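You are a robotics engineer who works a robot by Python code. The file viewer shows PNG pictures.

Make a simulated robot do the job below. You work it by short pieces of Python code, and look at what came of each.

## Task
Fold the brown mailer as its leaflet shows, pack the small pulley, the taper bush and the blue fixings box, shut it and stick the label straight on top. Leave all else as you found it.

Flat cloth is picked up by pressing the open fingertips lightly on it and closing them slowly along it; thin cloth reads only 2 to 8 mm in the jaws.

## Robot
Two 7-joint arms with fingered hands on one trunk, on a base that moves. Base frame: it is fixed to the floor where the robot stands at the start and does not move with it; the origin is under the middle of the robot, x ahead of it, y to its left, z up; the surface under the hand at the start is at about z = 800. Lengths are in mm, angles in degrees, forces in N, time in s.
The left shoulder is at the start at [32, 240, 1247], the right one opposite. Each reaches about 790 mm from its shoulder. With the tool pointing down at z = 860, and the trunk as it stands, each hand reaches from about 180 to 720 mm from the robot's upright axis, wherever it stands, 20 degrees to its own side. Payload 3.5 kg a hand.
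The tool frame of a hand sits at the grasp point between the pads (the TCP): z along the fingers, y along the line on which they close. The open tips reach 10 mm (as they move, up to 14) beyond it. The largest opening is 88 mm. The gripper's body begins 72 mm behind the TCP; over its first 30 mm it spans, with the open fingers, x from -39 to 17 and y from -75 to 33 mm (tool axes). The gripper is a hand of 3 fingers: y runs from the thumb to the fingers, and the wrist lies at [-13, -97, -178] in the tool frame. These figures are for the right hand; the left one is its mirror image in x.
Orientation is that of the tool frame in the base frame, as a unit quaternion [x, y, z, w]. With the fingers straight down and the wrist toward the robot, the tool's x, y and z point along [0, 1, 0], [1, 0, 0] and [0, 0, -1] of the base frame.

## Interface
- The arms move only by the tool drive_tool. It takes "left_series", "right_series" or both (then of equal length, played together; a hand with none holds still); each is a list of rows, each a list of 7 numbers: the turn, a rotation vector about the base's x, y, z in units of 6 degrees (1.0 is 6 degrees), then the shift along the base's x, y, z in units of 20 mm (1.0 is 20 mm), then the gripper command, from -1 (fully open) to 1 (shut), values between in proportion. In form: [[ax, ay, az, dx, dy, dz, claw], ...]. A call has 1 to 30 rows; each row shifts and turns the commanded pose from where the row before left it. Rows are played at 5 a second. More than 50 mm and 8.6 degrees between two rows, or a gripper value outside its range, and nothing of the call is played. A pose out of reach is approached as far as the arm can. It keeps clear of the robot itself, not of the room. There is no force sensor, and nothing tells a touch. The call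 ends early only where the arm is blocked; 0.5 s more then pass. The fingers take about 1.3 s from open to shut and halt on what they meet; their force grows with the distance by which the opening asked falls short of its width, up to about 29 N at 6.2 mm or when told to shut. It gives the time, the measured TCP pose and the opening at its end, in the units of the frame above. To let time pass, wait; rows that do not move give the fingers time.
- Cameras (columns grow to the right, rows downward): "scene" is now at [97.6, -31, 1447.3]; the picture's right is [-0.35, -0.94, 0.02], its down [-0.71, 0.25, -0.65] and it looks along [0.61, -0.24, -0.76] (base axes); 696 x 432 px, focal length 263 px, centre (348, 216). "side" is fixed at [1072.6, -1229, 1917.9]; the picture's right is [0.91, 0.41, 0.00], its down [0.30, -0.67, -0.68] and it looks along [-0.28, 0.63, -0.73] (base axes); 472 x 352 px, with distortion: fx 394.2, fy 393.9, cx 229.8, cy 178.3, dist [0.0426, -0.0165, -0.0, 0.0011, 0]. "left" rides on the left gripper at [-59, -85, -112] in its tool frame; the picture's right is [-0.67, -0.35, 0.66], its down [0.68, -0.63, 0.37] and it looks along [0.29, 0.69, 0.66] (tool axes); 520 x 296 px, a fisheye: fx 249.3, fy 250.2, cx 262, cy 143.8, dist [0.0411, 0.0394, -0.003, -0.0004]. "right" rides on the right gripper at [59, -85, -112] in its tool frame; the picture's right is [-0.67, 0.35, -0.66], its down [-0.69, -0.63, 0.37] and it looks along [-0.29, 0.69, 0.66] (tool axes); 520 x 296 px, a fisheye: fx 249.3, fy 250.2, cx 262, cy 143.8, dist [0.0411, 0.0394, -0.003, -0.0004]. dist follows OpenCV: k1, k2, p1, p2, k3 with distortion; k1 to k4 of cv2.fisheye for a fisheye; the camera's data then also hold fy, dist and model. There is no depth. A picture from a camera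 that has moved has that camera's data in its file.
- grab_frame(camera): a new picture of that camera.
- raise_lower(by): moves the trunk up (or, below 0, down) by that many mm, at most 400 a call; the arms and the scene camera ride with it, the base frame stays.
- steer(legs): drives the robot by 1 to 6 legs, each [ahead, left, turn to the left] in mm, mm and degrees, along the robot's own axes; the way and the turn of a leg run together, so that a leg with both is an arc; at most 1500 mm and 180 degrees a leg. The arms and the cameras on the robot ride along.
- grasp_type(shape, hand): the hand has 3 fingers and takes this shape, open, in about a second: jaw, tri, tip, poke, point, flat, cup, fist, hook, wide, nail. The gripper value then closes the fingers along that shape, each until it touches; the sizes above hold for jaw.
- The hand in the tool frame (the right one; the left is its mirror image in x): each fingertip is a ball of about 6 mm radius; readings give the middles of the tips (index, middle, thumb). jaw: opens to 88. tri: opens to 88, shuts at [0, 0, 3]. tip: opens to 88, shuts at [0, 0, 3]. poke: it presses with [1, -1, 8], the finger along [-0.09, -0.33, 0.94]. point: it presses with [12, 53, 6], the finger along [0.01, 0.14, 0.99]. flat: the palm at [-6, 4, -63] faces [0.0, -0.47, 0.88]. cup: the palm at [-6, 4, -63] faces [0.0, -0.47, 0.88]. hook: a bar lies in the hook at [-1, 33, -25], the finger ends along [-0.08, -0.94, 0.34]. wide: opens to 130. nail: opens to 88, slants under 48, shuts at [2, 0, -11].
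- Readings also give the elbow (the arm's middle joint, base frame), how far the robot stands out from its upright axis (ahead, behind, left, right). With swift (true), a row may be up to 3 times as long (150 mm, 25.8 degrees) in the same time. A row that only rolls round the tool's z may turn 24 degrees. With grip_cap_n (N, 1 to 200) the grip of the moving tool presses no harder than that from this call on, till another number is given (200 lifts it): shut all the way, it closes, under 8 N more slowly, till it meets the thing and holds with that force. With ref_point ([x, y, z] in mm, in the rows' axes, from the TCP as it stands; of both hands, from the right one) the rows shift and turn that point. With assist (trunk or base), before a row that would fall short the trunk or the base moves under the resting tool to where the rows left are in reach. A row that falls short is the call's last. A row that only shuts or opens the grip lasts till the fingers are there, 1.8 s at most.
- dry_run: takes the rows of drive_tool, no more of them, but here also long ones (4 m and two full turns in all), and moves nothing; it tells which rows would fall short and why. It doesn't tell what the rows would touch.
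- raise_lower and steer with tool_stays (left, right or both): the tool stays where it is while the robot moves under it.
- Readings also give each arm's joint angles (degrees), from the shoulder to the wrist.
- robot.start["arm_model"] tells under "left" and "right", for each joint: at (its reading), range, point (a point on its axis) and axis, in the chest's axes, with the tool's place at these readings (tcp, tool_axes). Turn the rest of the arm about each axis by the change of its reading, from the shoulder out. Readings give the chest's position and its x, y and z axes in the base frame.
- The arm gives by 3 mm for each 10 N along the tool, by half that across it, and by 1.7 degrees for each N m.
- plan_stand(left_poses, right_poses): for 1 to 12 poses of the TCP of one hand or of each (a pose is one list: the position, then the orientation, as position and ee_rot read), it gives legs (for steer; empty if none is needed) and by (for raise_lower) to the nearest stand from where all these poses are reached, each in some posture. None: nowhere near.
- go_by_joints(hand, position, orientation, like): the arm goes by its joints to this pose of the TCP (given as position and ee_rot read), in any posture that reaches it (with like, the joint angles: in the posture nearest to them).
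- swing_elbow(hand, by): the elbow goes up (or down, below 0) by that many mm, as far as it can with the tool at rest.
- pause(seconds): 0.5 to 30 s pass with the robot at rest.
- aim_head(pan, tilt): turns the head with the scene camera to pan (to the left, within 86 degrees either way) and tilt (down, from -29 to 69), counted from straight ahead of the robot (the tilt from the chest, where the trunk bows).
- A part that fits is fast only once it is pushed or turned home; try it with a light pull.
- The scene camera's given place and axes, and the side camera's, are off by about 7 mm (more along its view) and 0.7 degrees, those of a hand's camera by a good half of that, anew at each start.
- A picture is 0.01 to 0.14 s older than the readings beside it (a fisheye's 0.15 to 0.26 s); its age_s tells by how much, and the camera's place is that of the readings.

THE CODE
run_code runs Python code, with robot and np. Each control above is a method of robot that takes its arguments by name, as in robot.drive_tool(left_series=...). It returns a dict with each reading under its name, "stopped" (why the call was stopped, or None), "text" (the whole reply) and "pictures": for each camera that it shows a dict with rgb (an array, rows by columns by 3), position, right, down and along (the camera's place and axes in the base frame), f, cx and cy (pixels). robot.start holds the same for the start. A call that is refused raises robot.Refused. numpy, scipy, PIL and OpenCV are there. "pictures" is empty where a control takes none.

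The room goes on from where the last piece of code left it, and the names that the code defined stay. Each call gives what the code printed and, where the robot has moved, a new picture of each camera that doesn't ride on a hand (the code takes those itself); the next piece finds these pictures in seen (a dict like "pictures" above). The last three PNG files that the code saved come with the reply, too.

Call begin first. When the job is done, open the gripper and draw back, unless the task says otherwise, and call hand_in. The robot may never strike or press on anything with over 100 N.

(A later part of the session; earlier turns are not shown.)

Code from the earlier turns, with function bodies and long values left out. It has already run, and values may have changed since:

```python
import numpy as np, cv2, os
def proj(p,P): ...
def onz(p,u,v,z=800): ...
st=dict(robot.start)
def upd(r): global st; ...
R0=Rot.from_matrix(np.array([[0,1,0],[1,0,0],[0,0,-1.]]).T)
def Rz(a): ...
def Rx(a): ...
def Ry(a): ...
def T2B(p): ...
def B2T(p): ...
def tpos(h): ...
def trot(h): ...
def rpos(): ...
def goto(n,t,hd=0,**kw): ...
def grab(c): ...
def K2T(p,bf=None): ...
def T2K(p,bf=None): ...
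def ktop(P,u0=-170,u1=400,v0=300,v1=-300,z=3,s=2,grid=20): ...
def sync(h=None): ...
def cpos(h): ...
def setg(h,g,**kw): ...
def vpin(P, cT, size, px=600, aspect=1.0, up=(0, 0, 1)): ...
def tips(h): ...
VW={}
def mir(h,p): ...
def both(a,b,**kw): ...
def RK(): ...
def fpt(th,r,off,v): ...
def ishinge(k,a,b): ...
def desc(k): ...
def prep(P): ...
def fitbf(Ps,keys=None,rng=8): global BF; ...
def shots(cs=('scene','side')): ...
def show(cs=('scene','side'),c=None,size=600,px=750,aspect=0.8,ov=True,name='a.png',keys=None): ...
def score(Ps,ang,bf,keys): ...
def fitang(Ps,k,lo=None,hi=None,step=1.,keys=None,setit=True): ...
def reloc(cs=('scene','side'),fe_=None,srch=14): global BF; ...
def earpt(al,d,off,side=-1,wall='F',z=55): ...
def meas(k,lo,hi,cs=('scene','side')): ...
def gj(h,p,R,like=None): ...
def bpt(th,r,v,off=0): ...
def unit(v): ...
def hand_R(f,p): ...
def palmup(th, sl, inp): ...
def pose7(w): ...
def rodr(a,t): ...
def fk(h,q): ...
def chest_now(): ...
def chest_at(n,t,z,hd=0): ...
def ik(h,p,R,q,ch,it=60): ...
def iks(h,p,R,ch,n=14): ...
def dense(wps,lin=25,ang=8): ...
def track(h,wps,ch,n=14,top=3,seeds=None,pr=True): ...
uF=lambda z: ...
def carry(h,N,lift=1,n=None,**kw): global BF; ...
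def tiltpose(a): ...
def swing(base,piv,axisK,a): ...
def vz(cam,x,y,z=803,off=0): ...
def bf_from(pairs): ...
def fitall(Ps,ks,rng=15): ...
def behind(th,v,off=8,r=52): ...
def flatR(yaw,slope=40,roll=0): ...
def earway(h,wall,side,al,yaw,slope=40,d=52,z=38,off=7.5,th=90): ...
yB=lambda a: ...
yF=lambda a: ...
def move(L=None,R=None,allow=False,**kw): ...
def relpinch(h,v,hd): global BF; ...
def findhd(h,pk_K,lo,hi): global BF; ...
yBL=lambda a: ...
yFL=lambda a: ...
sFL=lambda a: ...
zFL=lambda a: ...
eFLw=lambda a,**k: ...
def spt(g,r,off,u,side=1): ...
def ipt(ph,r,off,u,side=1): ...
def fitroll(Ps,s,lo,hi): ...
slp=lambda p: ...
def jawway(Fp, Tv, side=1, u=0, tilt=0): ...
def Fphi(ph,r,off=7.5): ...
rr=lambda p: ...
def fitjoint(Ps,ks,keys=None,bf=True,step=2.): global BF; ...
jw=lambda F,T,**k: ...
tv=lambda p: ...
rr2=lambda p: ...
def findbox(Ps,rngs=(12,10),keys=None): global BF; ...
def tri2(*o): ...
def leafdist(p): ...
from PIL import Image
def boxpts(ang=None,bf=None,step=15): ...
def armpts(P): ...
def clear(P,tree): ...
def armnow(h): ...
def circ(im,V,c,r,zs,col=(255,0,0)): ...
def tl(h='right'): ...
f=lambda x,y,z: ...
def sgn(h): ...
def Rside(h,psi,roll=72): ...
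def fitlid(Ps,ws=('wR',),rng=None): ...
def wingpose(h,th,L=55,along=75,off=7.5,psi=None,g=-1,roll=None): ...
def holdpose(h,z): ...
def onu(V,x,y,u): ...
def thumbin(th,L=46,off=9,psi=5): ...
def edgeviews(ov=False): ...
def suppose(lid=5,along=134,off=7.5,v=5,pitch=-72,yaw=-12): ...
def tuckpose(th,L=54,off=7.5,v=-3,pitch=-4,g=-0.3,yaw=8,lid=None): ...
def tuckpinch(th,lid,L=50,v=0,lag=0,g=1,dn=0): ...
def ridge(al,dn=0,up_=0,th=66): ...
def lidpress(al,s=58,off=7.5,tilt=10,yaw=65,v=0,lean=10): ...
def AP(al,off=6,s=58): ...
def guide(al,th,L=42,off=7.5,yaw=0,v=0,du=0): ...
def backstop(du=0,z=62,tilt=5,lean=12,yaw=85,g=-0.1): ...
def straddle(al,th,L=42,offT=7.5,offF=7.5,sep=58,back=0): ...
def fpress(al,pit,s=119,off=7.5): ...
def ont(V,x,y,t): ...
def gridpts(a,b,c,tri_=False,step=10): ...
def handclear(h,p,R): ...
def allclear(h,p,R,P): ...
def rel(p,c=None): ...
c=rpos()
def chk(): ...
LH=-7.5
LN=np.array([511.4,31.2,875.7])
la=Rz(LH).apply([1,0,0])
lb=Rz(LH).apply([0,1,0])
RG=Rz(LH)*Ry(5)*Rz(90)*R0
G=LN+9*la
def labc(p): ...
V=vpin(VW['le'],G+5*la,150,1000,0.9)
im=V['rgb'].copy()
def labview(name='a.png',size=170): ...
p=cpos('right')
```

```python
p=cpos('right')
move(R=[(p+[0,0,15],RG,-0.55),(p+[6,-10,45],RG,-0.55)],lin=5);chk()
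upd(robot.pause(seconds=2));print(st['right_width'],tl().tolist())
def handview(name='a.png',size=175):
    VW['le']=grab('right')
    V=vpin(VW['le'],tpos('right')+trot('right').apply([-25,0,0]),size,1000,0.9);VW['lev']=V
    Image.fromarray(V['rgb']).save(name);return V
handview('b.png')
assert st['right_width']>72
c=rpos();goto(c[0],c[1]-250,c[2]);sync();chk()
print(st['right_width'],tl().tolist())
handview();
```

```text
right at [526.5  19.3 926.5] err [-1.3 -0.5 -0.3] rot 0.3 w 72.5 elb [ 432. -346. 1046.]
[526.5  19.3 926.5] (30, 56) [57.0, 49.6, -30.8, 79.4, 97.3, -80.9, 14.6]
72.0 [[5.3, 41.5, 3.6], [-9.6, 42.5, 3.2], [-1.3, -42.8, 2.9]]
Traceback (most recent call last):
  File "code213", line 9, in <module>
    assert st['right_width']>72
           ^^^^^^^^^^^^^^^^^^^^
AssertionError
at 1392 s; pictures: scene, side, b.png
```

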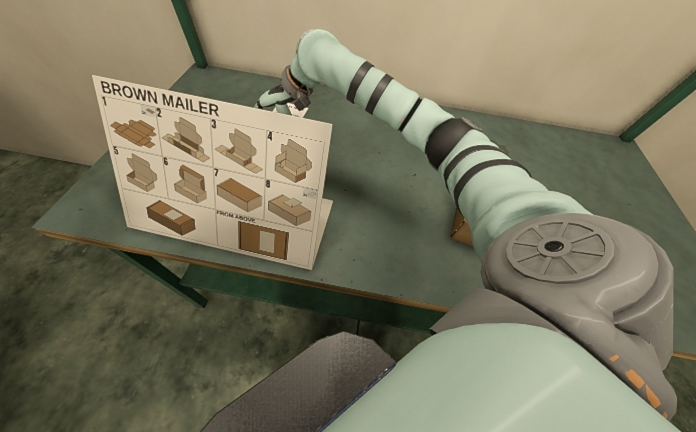

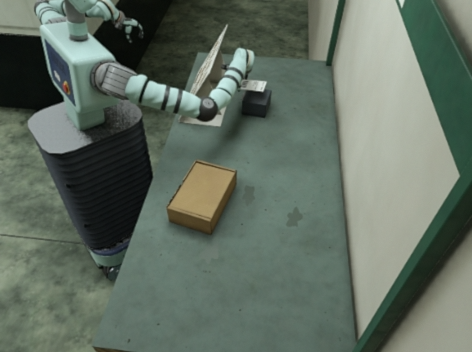

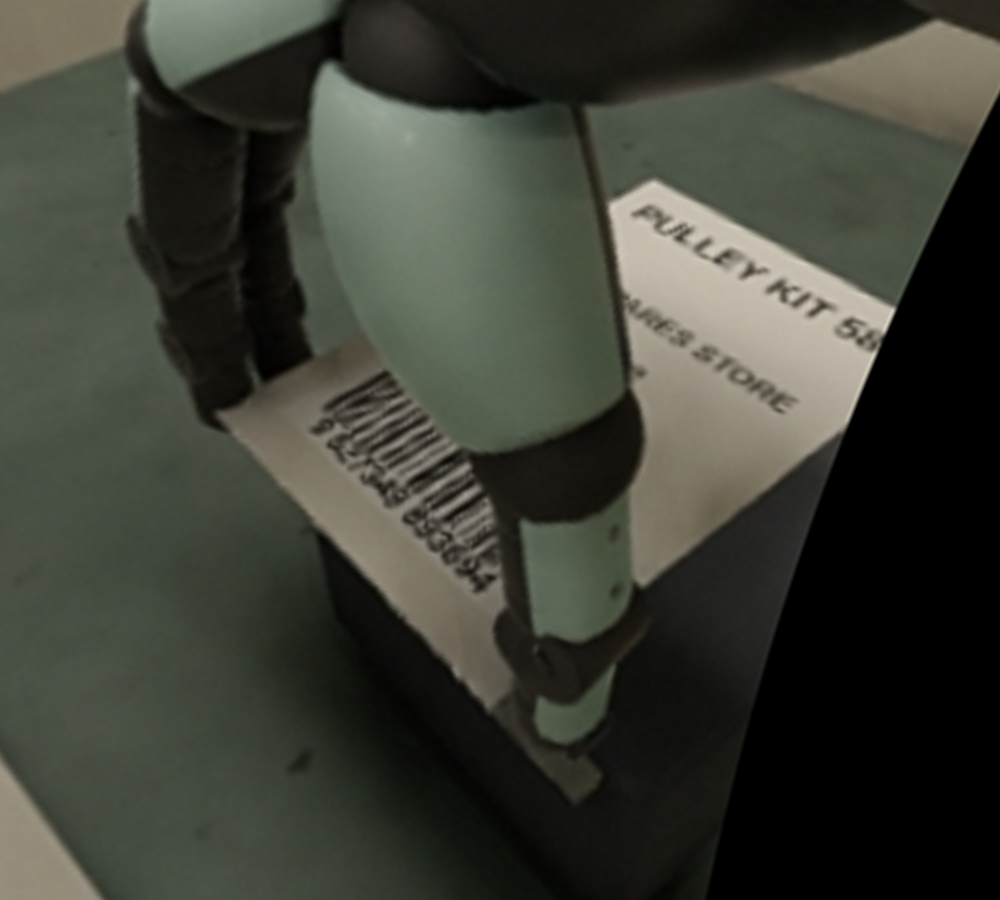

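```python
for i in range(2):
    upd(robot.pause(seconds=2));print(st['right_width'],tl().tolist())
assert st['right_width']>70.5
move(R=[(cpos('right')+[10,-40,5],RG,-0.55)],lin=8);chk()
c=rpos();goto(c[0],c[1]-250,c[2]);sync();chk()
print(st['right_width'],tl().tolist())
handview();
```

```text
73.9 [[4.8, 41.6, 4.4], [-9.6, 42.5, 3.2], [-0.2, -43.6, 2.7]]
73.9 [[4.8, 41.6, 4.4], [-9.6, 42.5, 3.2], [-0.2, -43.6, 2.7]]
right at [538.5 -19.  933.2] err [0.7 1.2 1.4] rot 0.3 w 73.9 elb [ 435. -378. 1050.]
[538.5 -19.  933.2] (40, 80) [52.9, 55.2, -28.0, 83.7, 101.3, -81.5, 13.1]
robot [ -68.08 -494.68   44.7 ]
[ 535.7 -267.1  933.9] (169, 226) [52.8, 55.2, -28.1, 83.9, 101.2, -81.4, 13.2]
73.9 [[4.8, 41.6, 4.4], [-9.6, 42.5, 3.2], [-0.2, -43.6, 2.7]]
at 1400 s; pictures: scene, side, a.png
```

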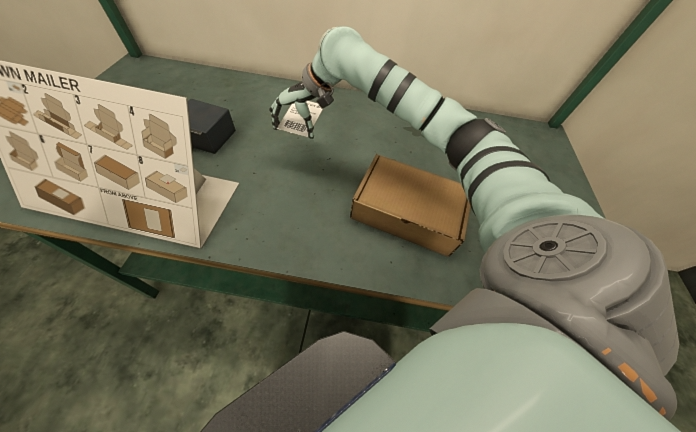

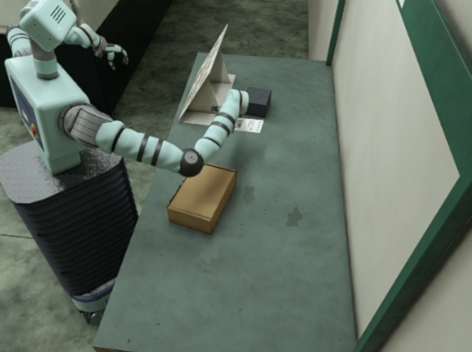

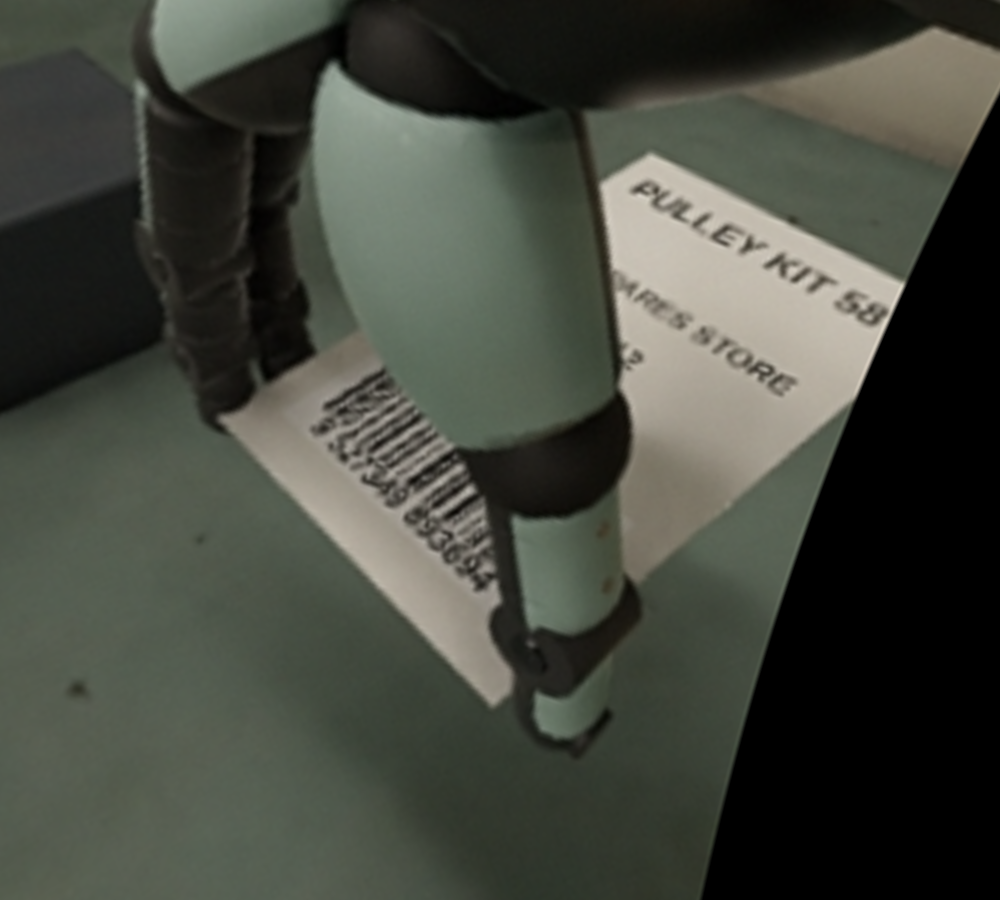

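```python
c=rpos();goto(c[0]-90,c[1]-190,c[2]);sync()
goto(-130,-660,18,tool_stays='right');sync();chk()
upd(robot.aim_head(pan=-8,tilt=45))
RL=RK()*Ry(8)*Rz(90)*R0
move(R=[(K2T([-48,-17,125]),RL,-0.55)],lin=12,ang=3,free=True)
print(st['right_width'],tl().tolist(),st['right_joint angles'])
Ps=shots(('scene','side','right'))
V=handview('b.png')
show(('scene','side'),c=K2T([0,-10,100]),size=340,ov=True,keys=['F','lid','sL','sR'])
```

```text
robot [-160.93 -687.15   44.7 ]
robot [-125.15 -660.63   17.3 ]
[ 448.7 -462.8  932.4] (281, 384) [76.1, 20.4, -40.6, 57.4, 99.0, -82.8, 0.8]
right at [ 408.2 -575.   927.7] err [-2.8  0.7  2.7] rot 0.4 w 72.0 elb [ 284. -925. 1035.]
72.0 [[4.8, 41.6, 4.4], [-9.6, 42.5, 3.2], [-0.4, -43.2, 2.3]] [60.4, 40.3, -38.0, 90.1, 102.7, -84.8, 14.3]
at 1411 s; pictures: scene, side, b.png, a.png
```

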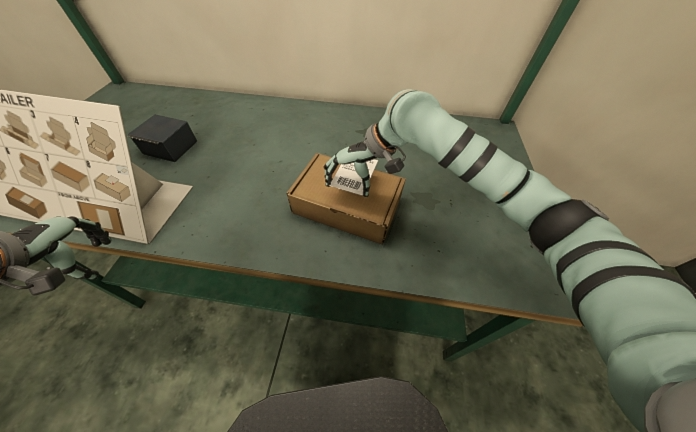

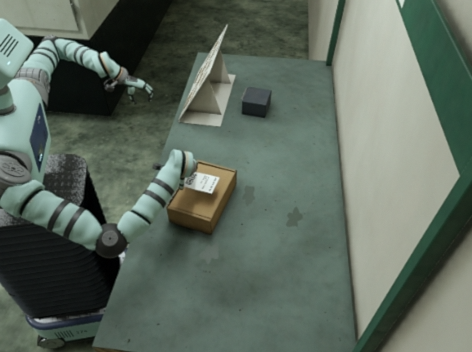

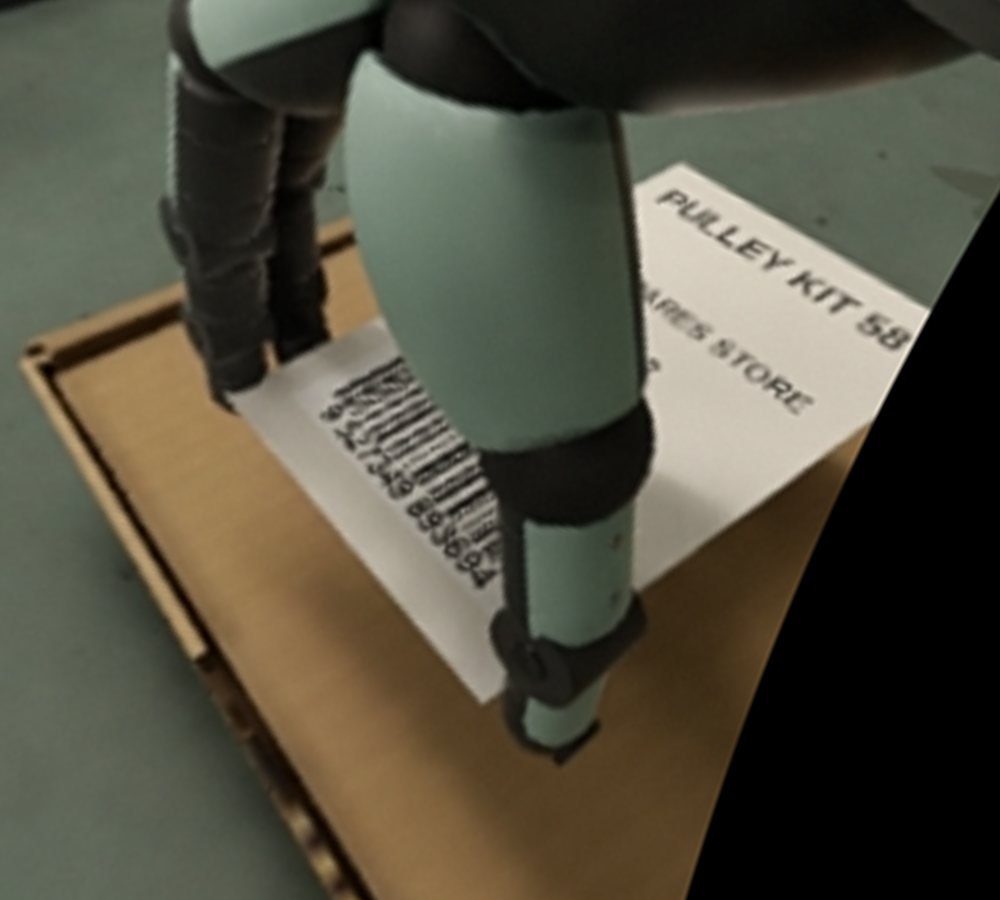

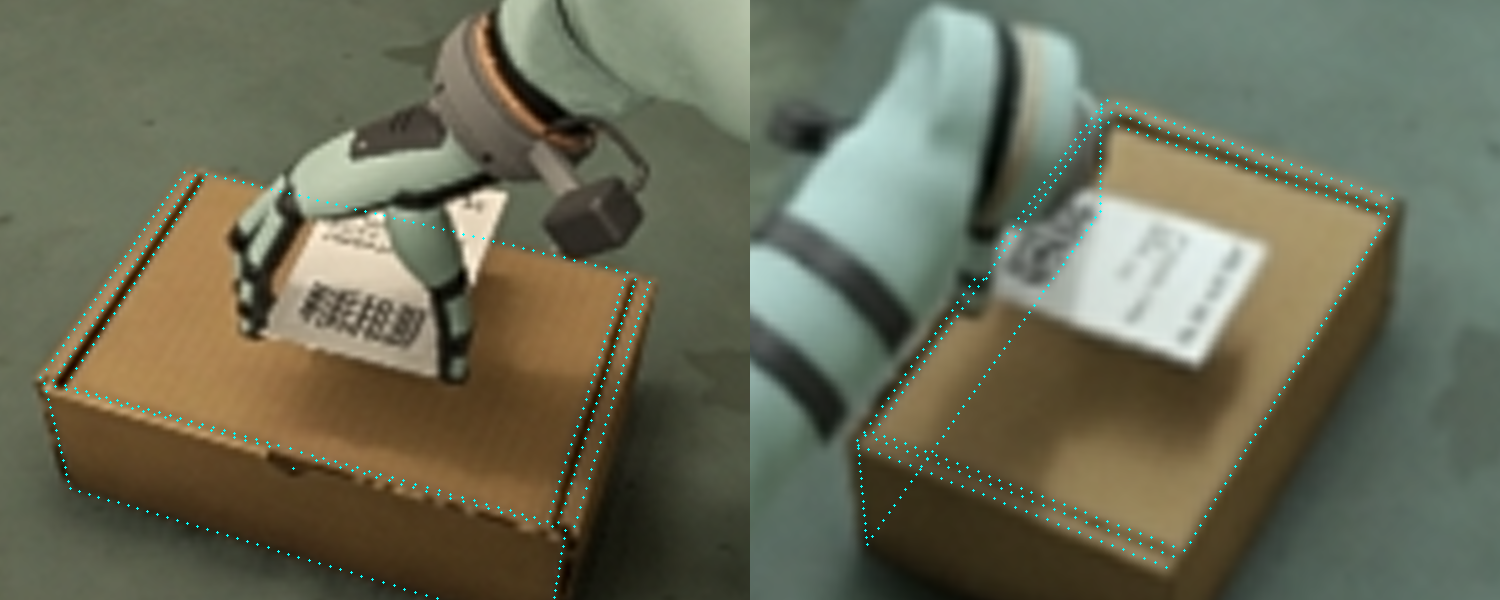

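```python
from scipy.optimize import least_squares
LW,LL=76.,115.3
LC=dict(nL=[-LL/2,LW/2,0],nR=[-LL/2,-LW/2,0],fL=[LL/2,LW/2,0],fR=[LL/2,-LW/2,0])
def labpts(x):
    Rr=Rz(x[3])*Ry(x[4])*Rx(x[5]);return {k:K2T(np.array(x[:3])+Rr.apply(v)) for k,v in LC.items()}
def pr(V,p): return np.ravel(proj(V,T2B(p)))[:2]
def fitlab(obs,edges=(),x0=(0,-17,125,0,0,0)):
    def f(x):
        Q=labpts(x);r=[]
        for V,k,u,v,w in obs: r+=list((pr(V,Q[k])-[u,v])*w)
        for V,a,b,u,v,w in edges:
            A,B_=pr(V,Q[a]),pr(V,Q[b]);d=unit(B_-A);r.append(w*((u-A[0])*d[1]-(v-A[1])*d[0]))
        return r
    s=least_squares(f,x0);return s.x,np.round(s.fun,1)
H=VW['lev']
oh=[(H,'nL',228,393,1),(H,'nR',483,705,1),(H,'fL',682,162,1)];eh=[(H,'nR','fR',868,424,1),(H,'nR','fR',637,593,1),(H,'fL','fR',928,312,1),(H,'nL','fL',383,320,1)]
oo=[(VW['scene'],'nL',262,335,.7),(VW['scene'],'nR',440,377,.7),(VW['scene'],'fR',506,191,.7),(VW['side'],'fL',518,244,.7),(VW['side'],'fR',450,368,.7)]
for o in (oh,oh+oo):
    x,r=fitlab(o,eh);print(x.round(1),r)
a,b=[T2K(B2T(onz(H,u,v,879))) for u,v in ((22,358),(335,898))];print(a.round(1),b.round(1),np.degrees(np.arctan2(-(a-b)[0],(a-b)[1])).round(1))
a,b=[T2K(B2T(onz(H,u,v,880))) for u,v in ((25,345),(345,220))];print(a.round(1),b.round(1),np.degrees(np.arctan2((b-a)[1],(b-a)[0])).round(1))
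print(T2K(tips('right')).round(1))
```

```text
[ -0.5 -15.7 128.6   1.   -2.1   1. ] [ 0.3  2.1  0.6  0.5  2.   1.2 -1.2 -0.4  0.5 -3.2]
[ -0.7 -16.1 129.    1.1  -1.9   0.8] [-0.6  2.4  1.6  1.2  1.9  2.  -2.9 -3.3 -5.  -1.5 -0.5  0.3  1.7  0.7  0.1 -3.9 -0.3  0.7  0.  -3.1]
[-82.5 117.8  79. ] [-84.4 -48.4  79. ] -0.7
[-80.2 121.1  80. ] [ 17.2 119.9  80. ] -0.7
[[-56.4  24.7 124.2]
 [-42.   25.7 123.4]
 [-50.6 -60.1 125.2]]
at 1411 s; pictures: none, as the robot has not moved
```

```python
xl=x.copy()
def labT(x): return K2T(np.array(x[:3])),RK()*Rz(x[3])*Ry(x[4])*Rx(x[5])
pl_,Rl_=labT(xl);ph,Rh=tpos('right'),trot('right')
Rhl=Rl_.inv()*Rh;phl=Rl_.inv().apply(ph-pl_)
def handfor(x,g=-0.55):
    p,Rr=labT(x);return (p+Rr.apply(phl),Rr*Rhl,g)
XT=np.array([0.5,-17,85,-0.4,3.6,0.])
move(R=[handfor(XT+[0,0,20,0,0,0])],lin=6,ang=2,free=True)
move(R=[handfor(XT+[0,0,8,0,0,0])],lin=3,ang=2,free=True)
print(st['right_width'],T2K(tips('right')).round(1))
Ps=shots(('scene','side','right'))
H=handview('b.png',size=200)
show(('scene','side'),c=K2T([0,-10,90]),size=320,ov=False)
```

```text
right at [ 410.2 -576.   907.8] err [ 0.6 -1.1 -0.7] rot 0.2 w 71.7 elb [ 281. -916. 1026.]
right at [ 410.9 -574.2  895.2] err [ 1.2  0.7 -1.3] rot 0.2 w 73.5 elb [ 277. -916. 1022.]
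73.5 [[-52.5  25.8  92.9]
 [-38.9  26.7  89.3]
 [-50.  -58.5  93.1]]
at 1413 s; pictures: scene, side, b.png, a.png
```

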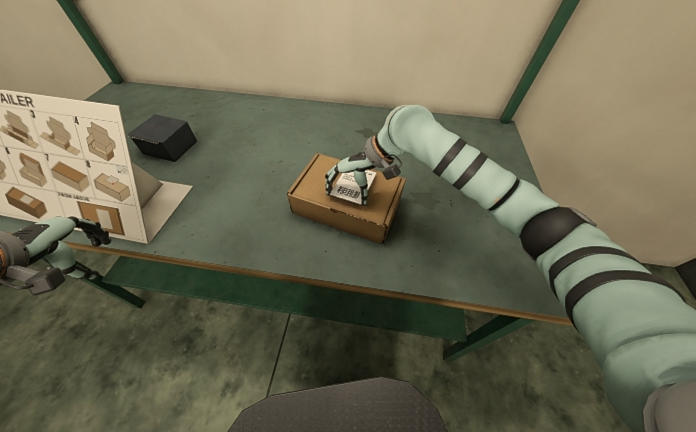

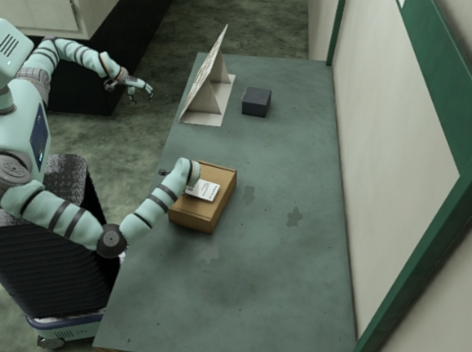

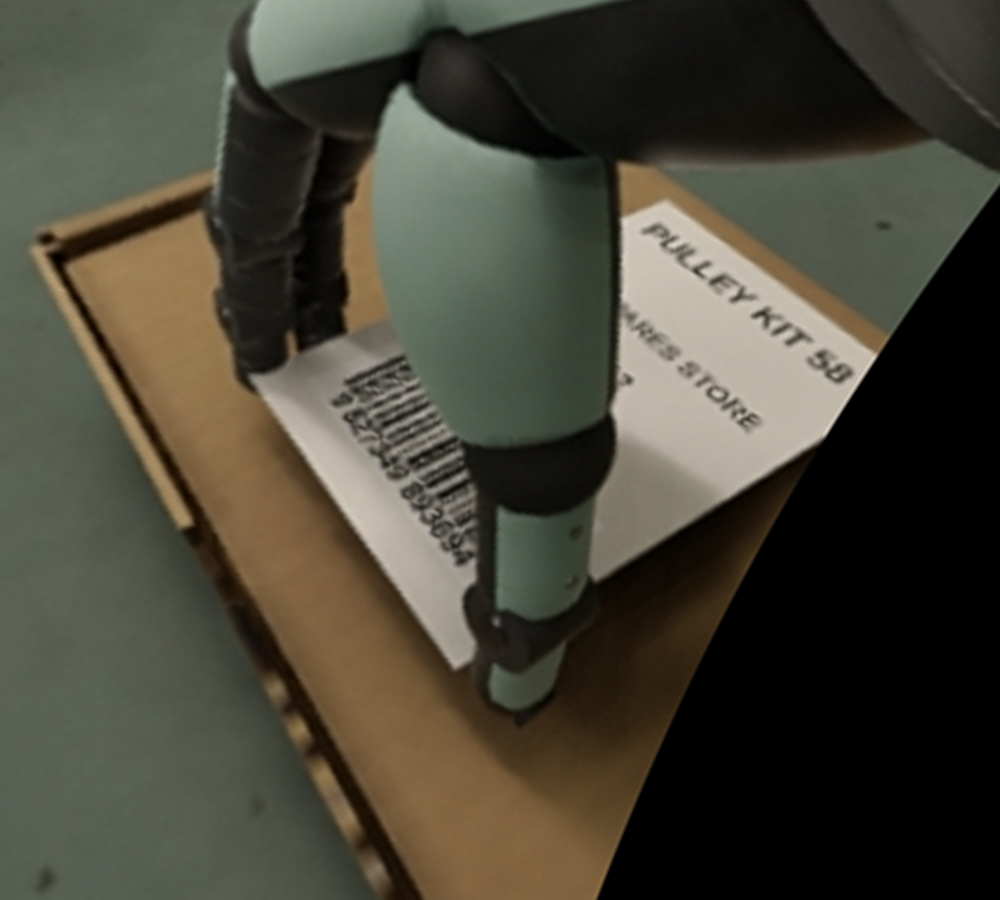

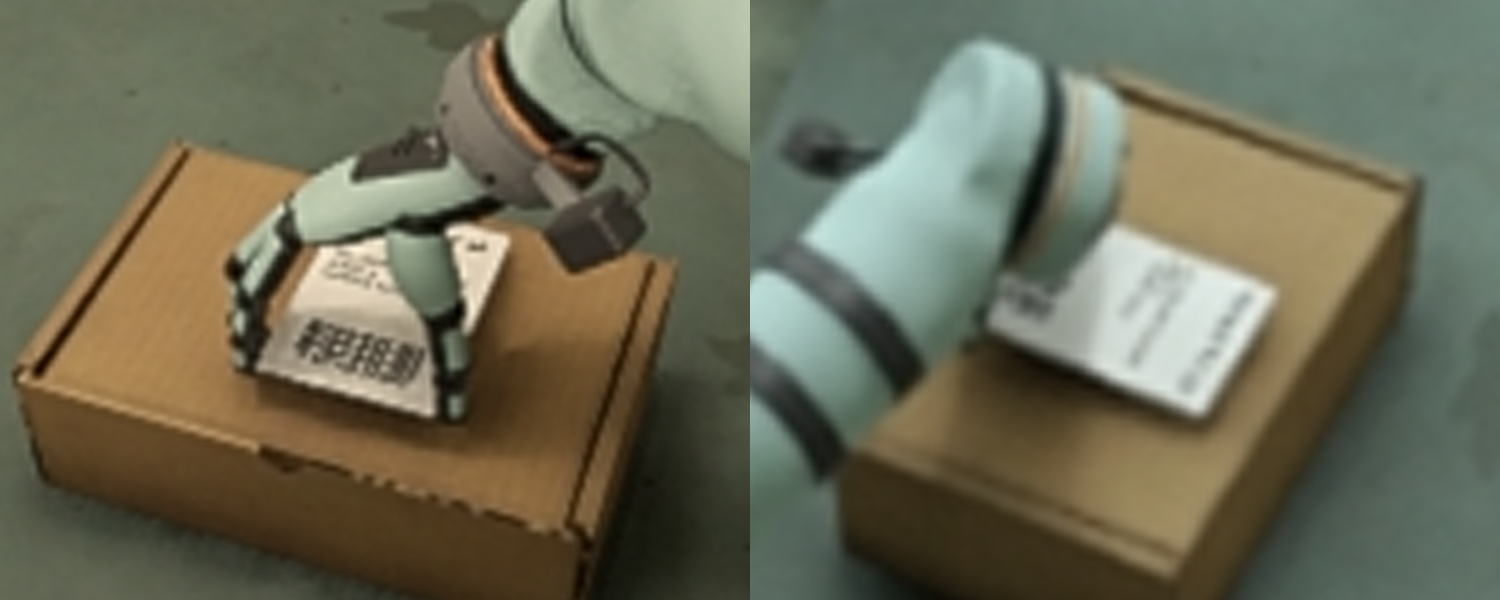

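```python
V=handview('a.png')
P=grab('scene')
Image.fromarray(ktop(P,-140,140,180,-180,z=80,s=3)).save('b.png')
P2=grab('side')
Image.fromarray(ktop(P2,-140,140,180,-180,z=80,s=3)).save('c.png')
print(LC, phl)
print(T2K(tpos('right')), [T2K(p).round(1) for p in tips('right')], st['right_opening'] if 'right_opening' in st else [k for k in st])
```

```text
{'nL': [-57.65, 38.0, 0], 'nR': [-57.65, -38.0, 0], 'fL': [57.65, 38.0, 0], 'fR': [57.65, -38.0, 0]} [-50.12   0.15   0.37]
[-48.45 -15.55  95.2 ] [array([-52.5,  25.8,  92.9]), array([-38.9,  26.7,  89.3]), array([-50. , -58.5,  93.1])] ['stopped', 'text', 'time_s', 'left_position', 'left_ee_rot', 'left_width', 'left_shape', 'left_fingertips', 'left_joint angles', 'left_elbow', 'right_position', 'right_ee_rot', 'right_width', 'right_shape', 'right_fingertips', 'right_joint angles', 'right_elbow', 'trunk travel left (down, up)', 'robot x, y, heading', 'stands out', 'chest position', 'chest axes', 'head pan, tilt', 'pictures', 'arm_model', "left joints allow a turn about the tool's z of", "right joints allow a turn about the tool's z of", 'right hand out of reach, approached as far as the arm can', 'left hand out of reach, approached as far as the arm can']
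at 1413 s; pictures: a.png, b.png, c.png
```

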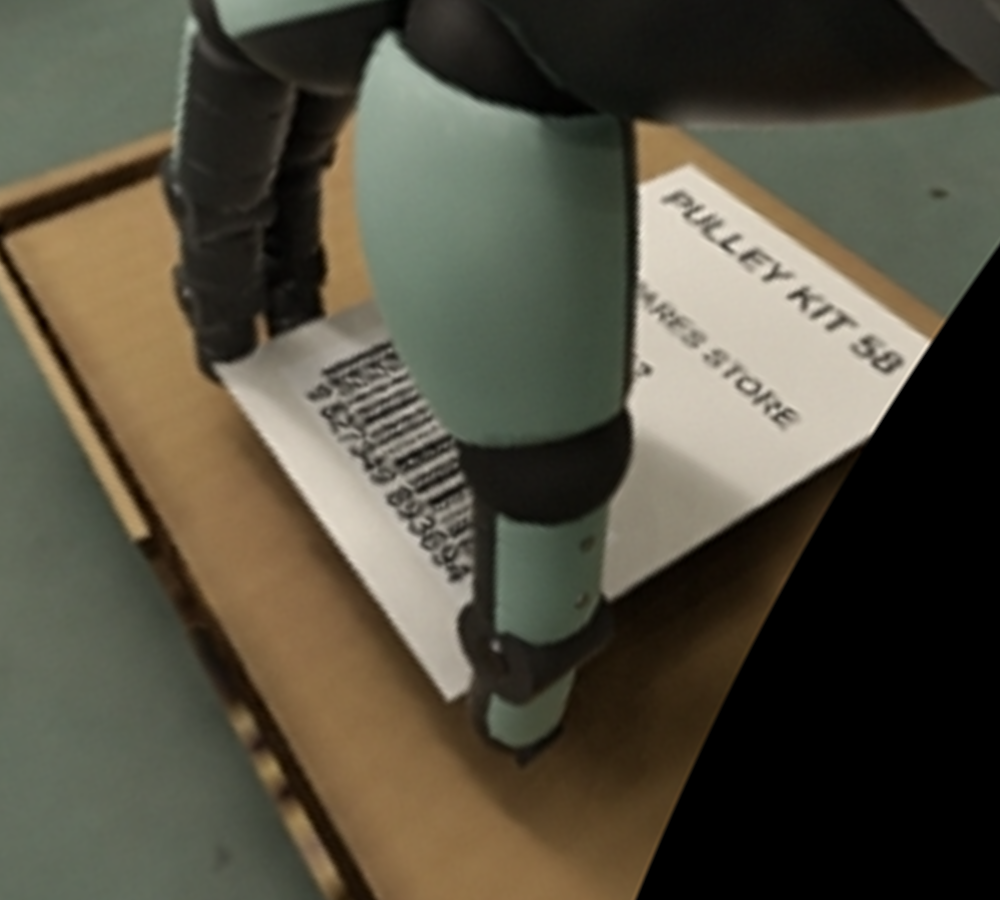

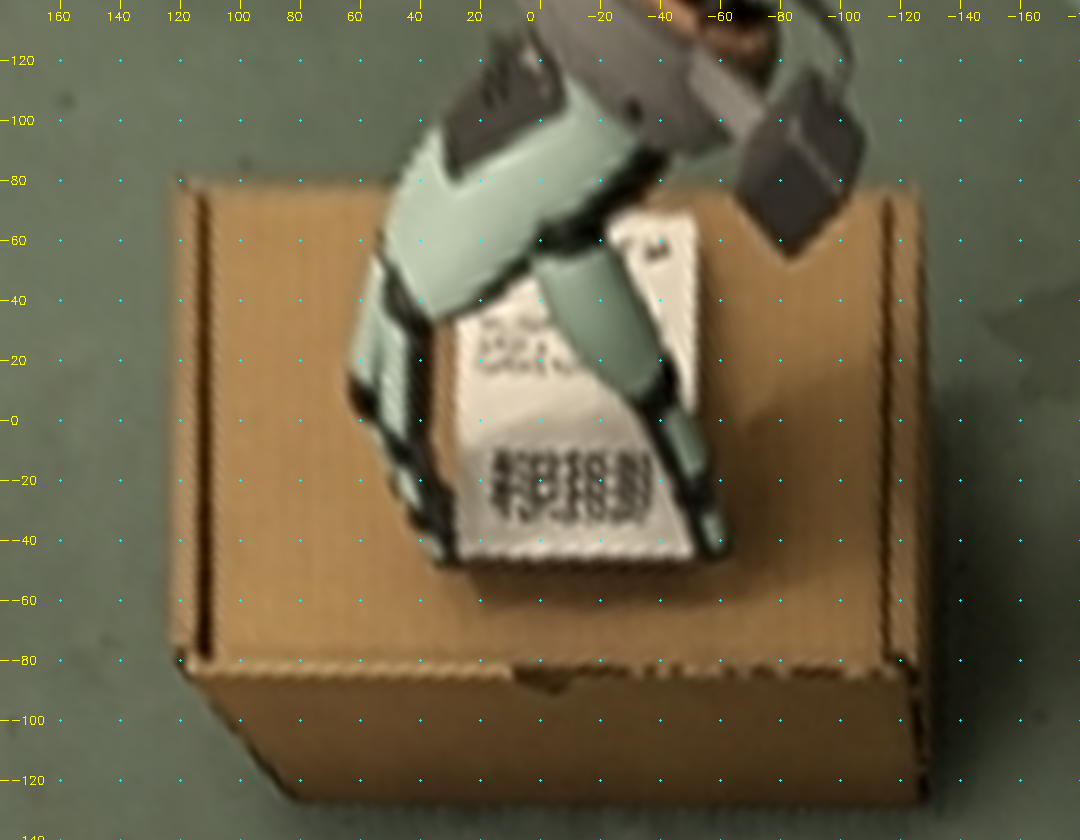

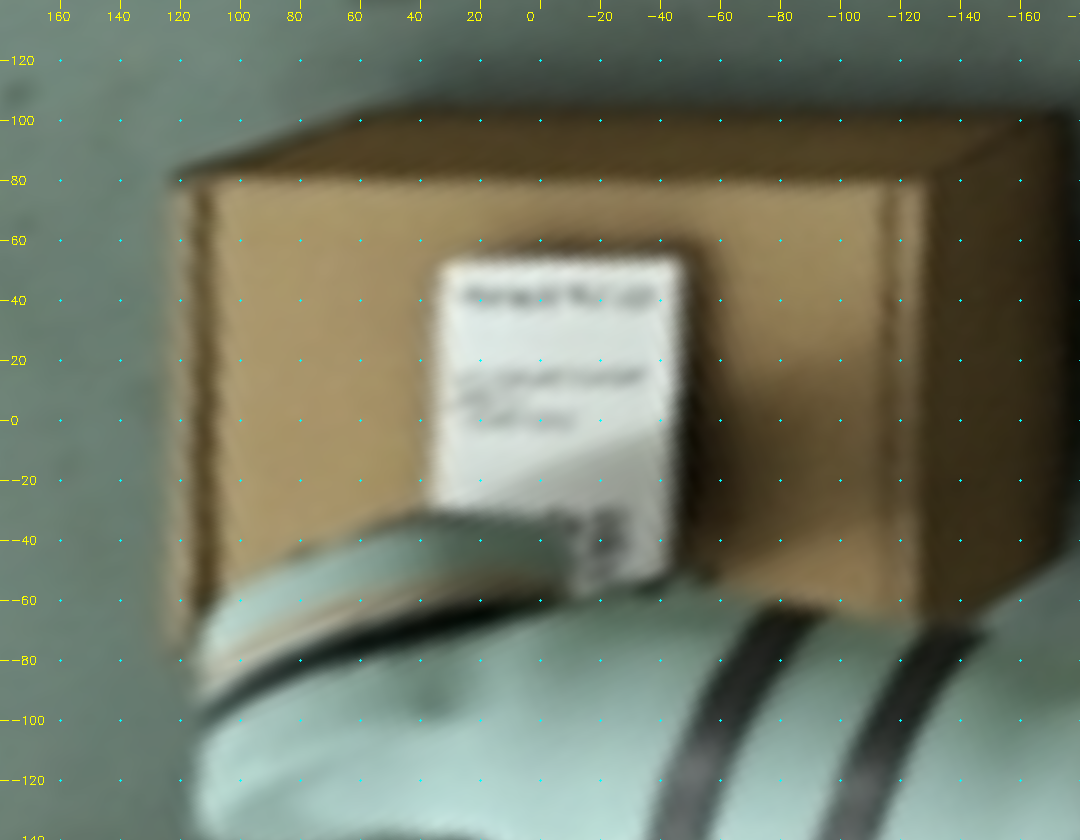

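```python
XT2=np.array([0.5,-17,85.5,-0.4,5.3,0])
r=move(R=[handfor(XT2)],lin=3,ang=1)
print(T2K(tpos('right')), [T2K(p).round(1) for p in tips('right')], st['right_width'])
V=handview('a.png')
P=grab('scene')
Image.fromarray(ktop(P,-140,140,180,-180,z=80,s=3)).save('b.png')
P2=grab('side')
Image.fromarray(ktop(P2,-140,140,180,-180,z=80,s=3)).save('c.png')
```

```text
right at [ 409.5 -575.4  891.9] err [-0.3 -0.4  1.4] rot 0.1 w 73.5 elb [ 277. -914. 1018.]
[-49.55 -16.98  91.9 ] [array([-53.8,  24.4,  89.8]), array([-40.2,  25.3,  85.8]), array([-51.1, -59.9,  89.8])] 73.5
at 1414 s; pictures: scene, side, a.png, b.png, c.png
```

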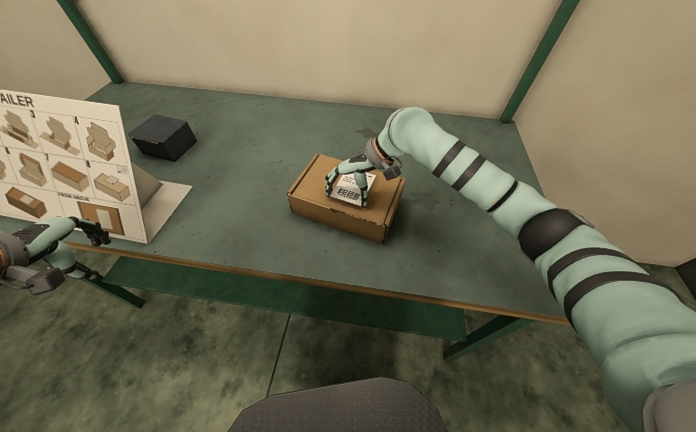

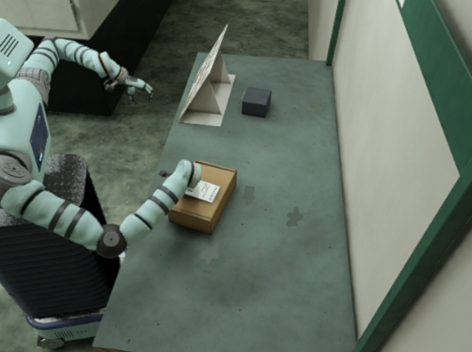

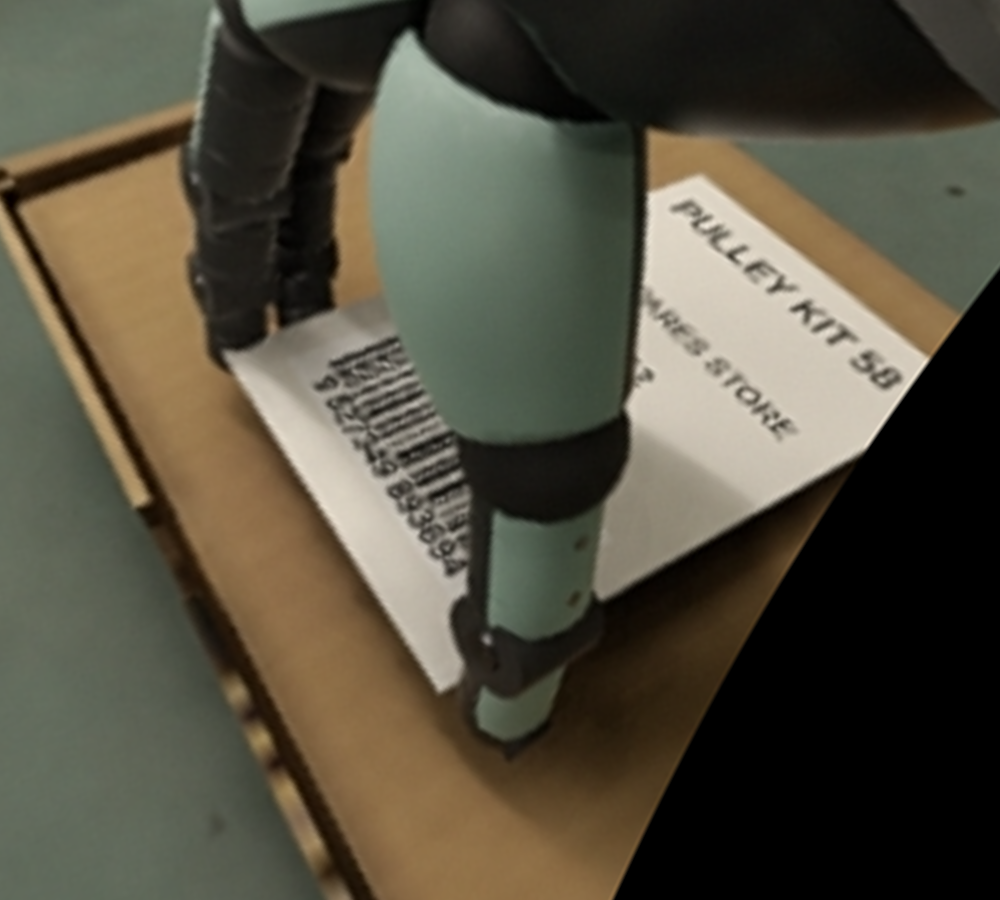

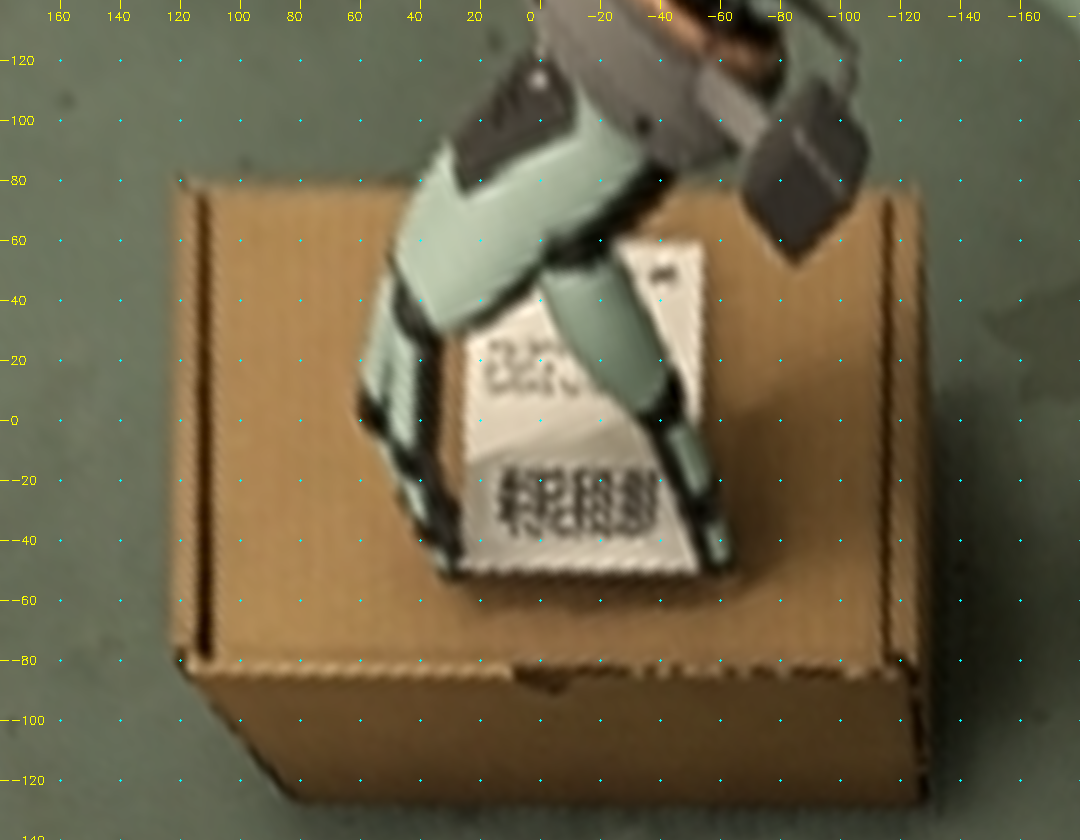

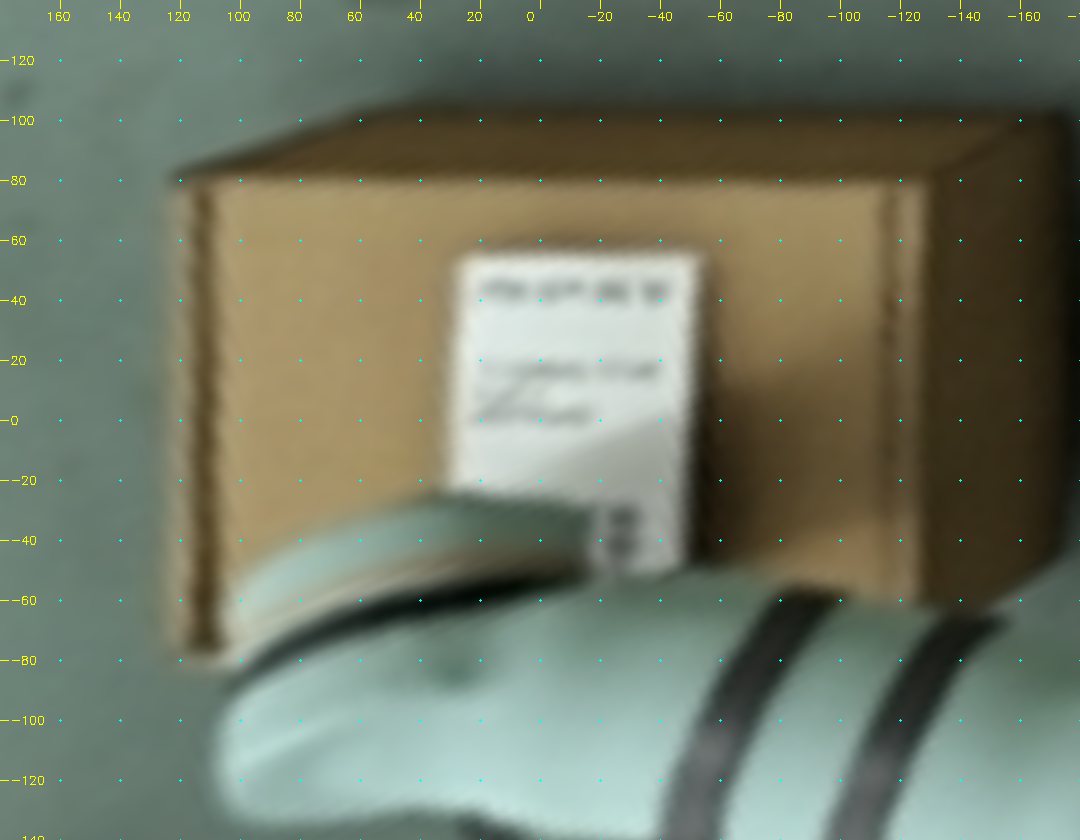

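```python
XT2=np.array([0.5,-17,82.3,-0.4,5.8,0])
r=move(R=[handfor(XT2)],lin=2,ang=1)
print(T2K(tpos('right')), [T2K(p).round(1) for p in tips('right')], st['right_width'])
V=handview('a.png')
P=grab('scene')
Image.fromarray(ktop(P,-140,140,180,-180,z=80,s=3)).save('b.png')
P2=grab('side')
Image.fromarray(ktop(P2,-140,140,180,-180,z=80,s=3)).save('c.png')
```

```text
right at [ 410.2 -574.6  890.4] err [0.4 0.3 2.7] rot 0.2 w 73.2 elb [ 275. -911. 1018.]
[-48.99 -16.12  90.4 ] [array([-53.2,  25.3,  88.4]), array([-39.7,  26.1,  84.3]), array([-50.5, -59. ,  88.2])] 73.2
at 1415 s; pictures: scene, side, a.png, b.png, c.png
```

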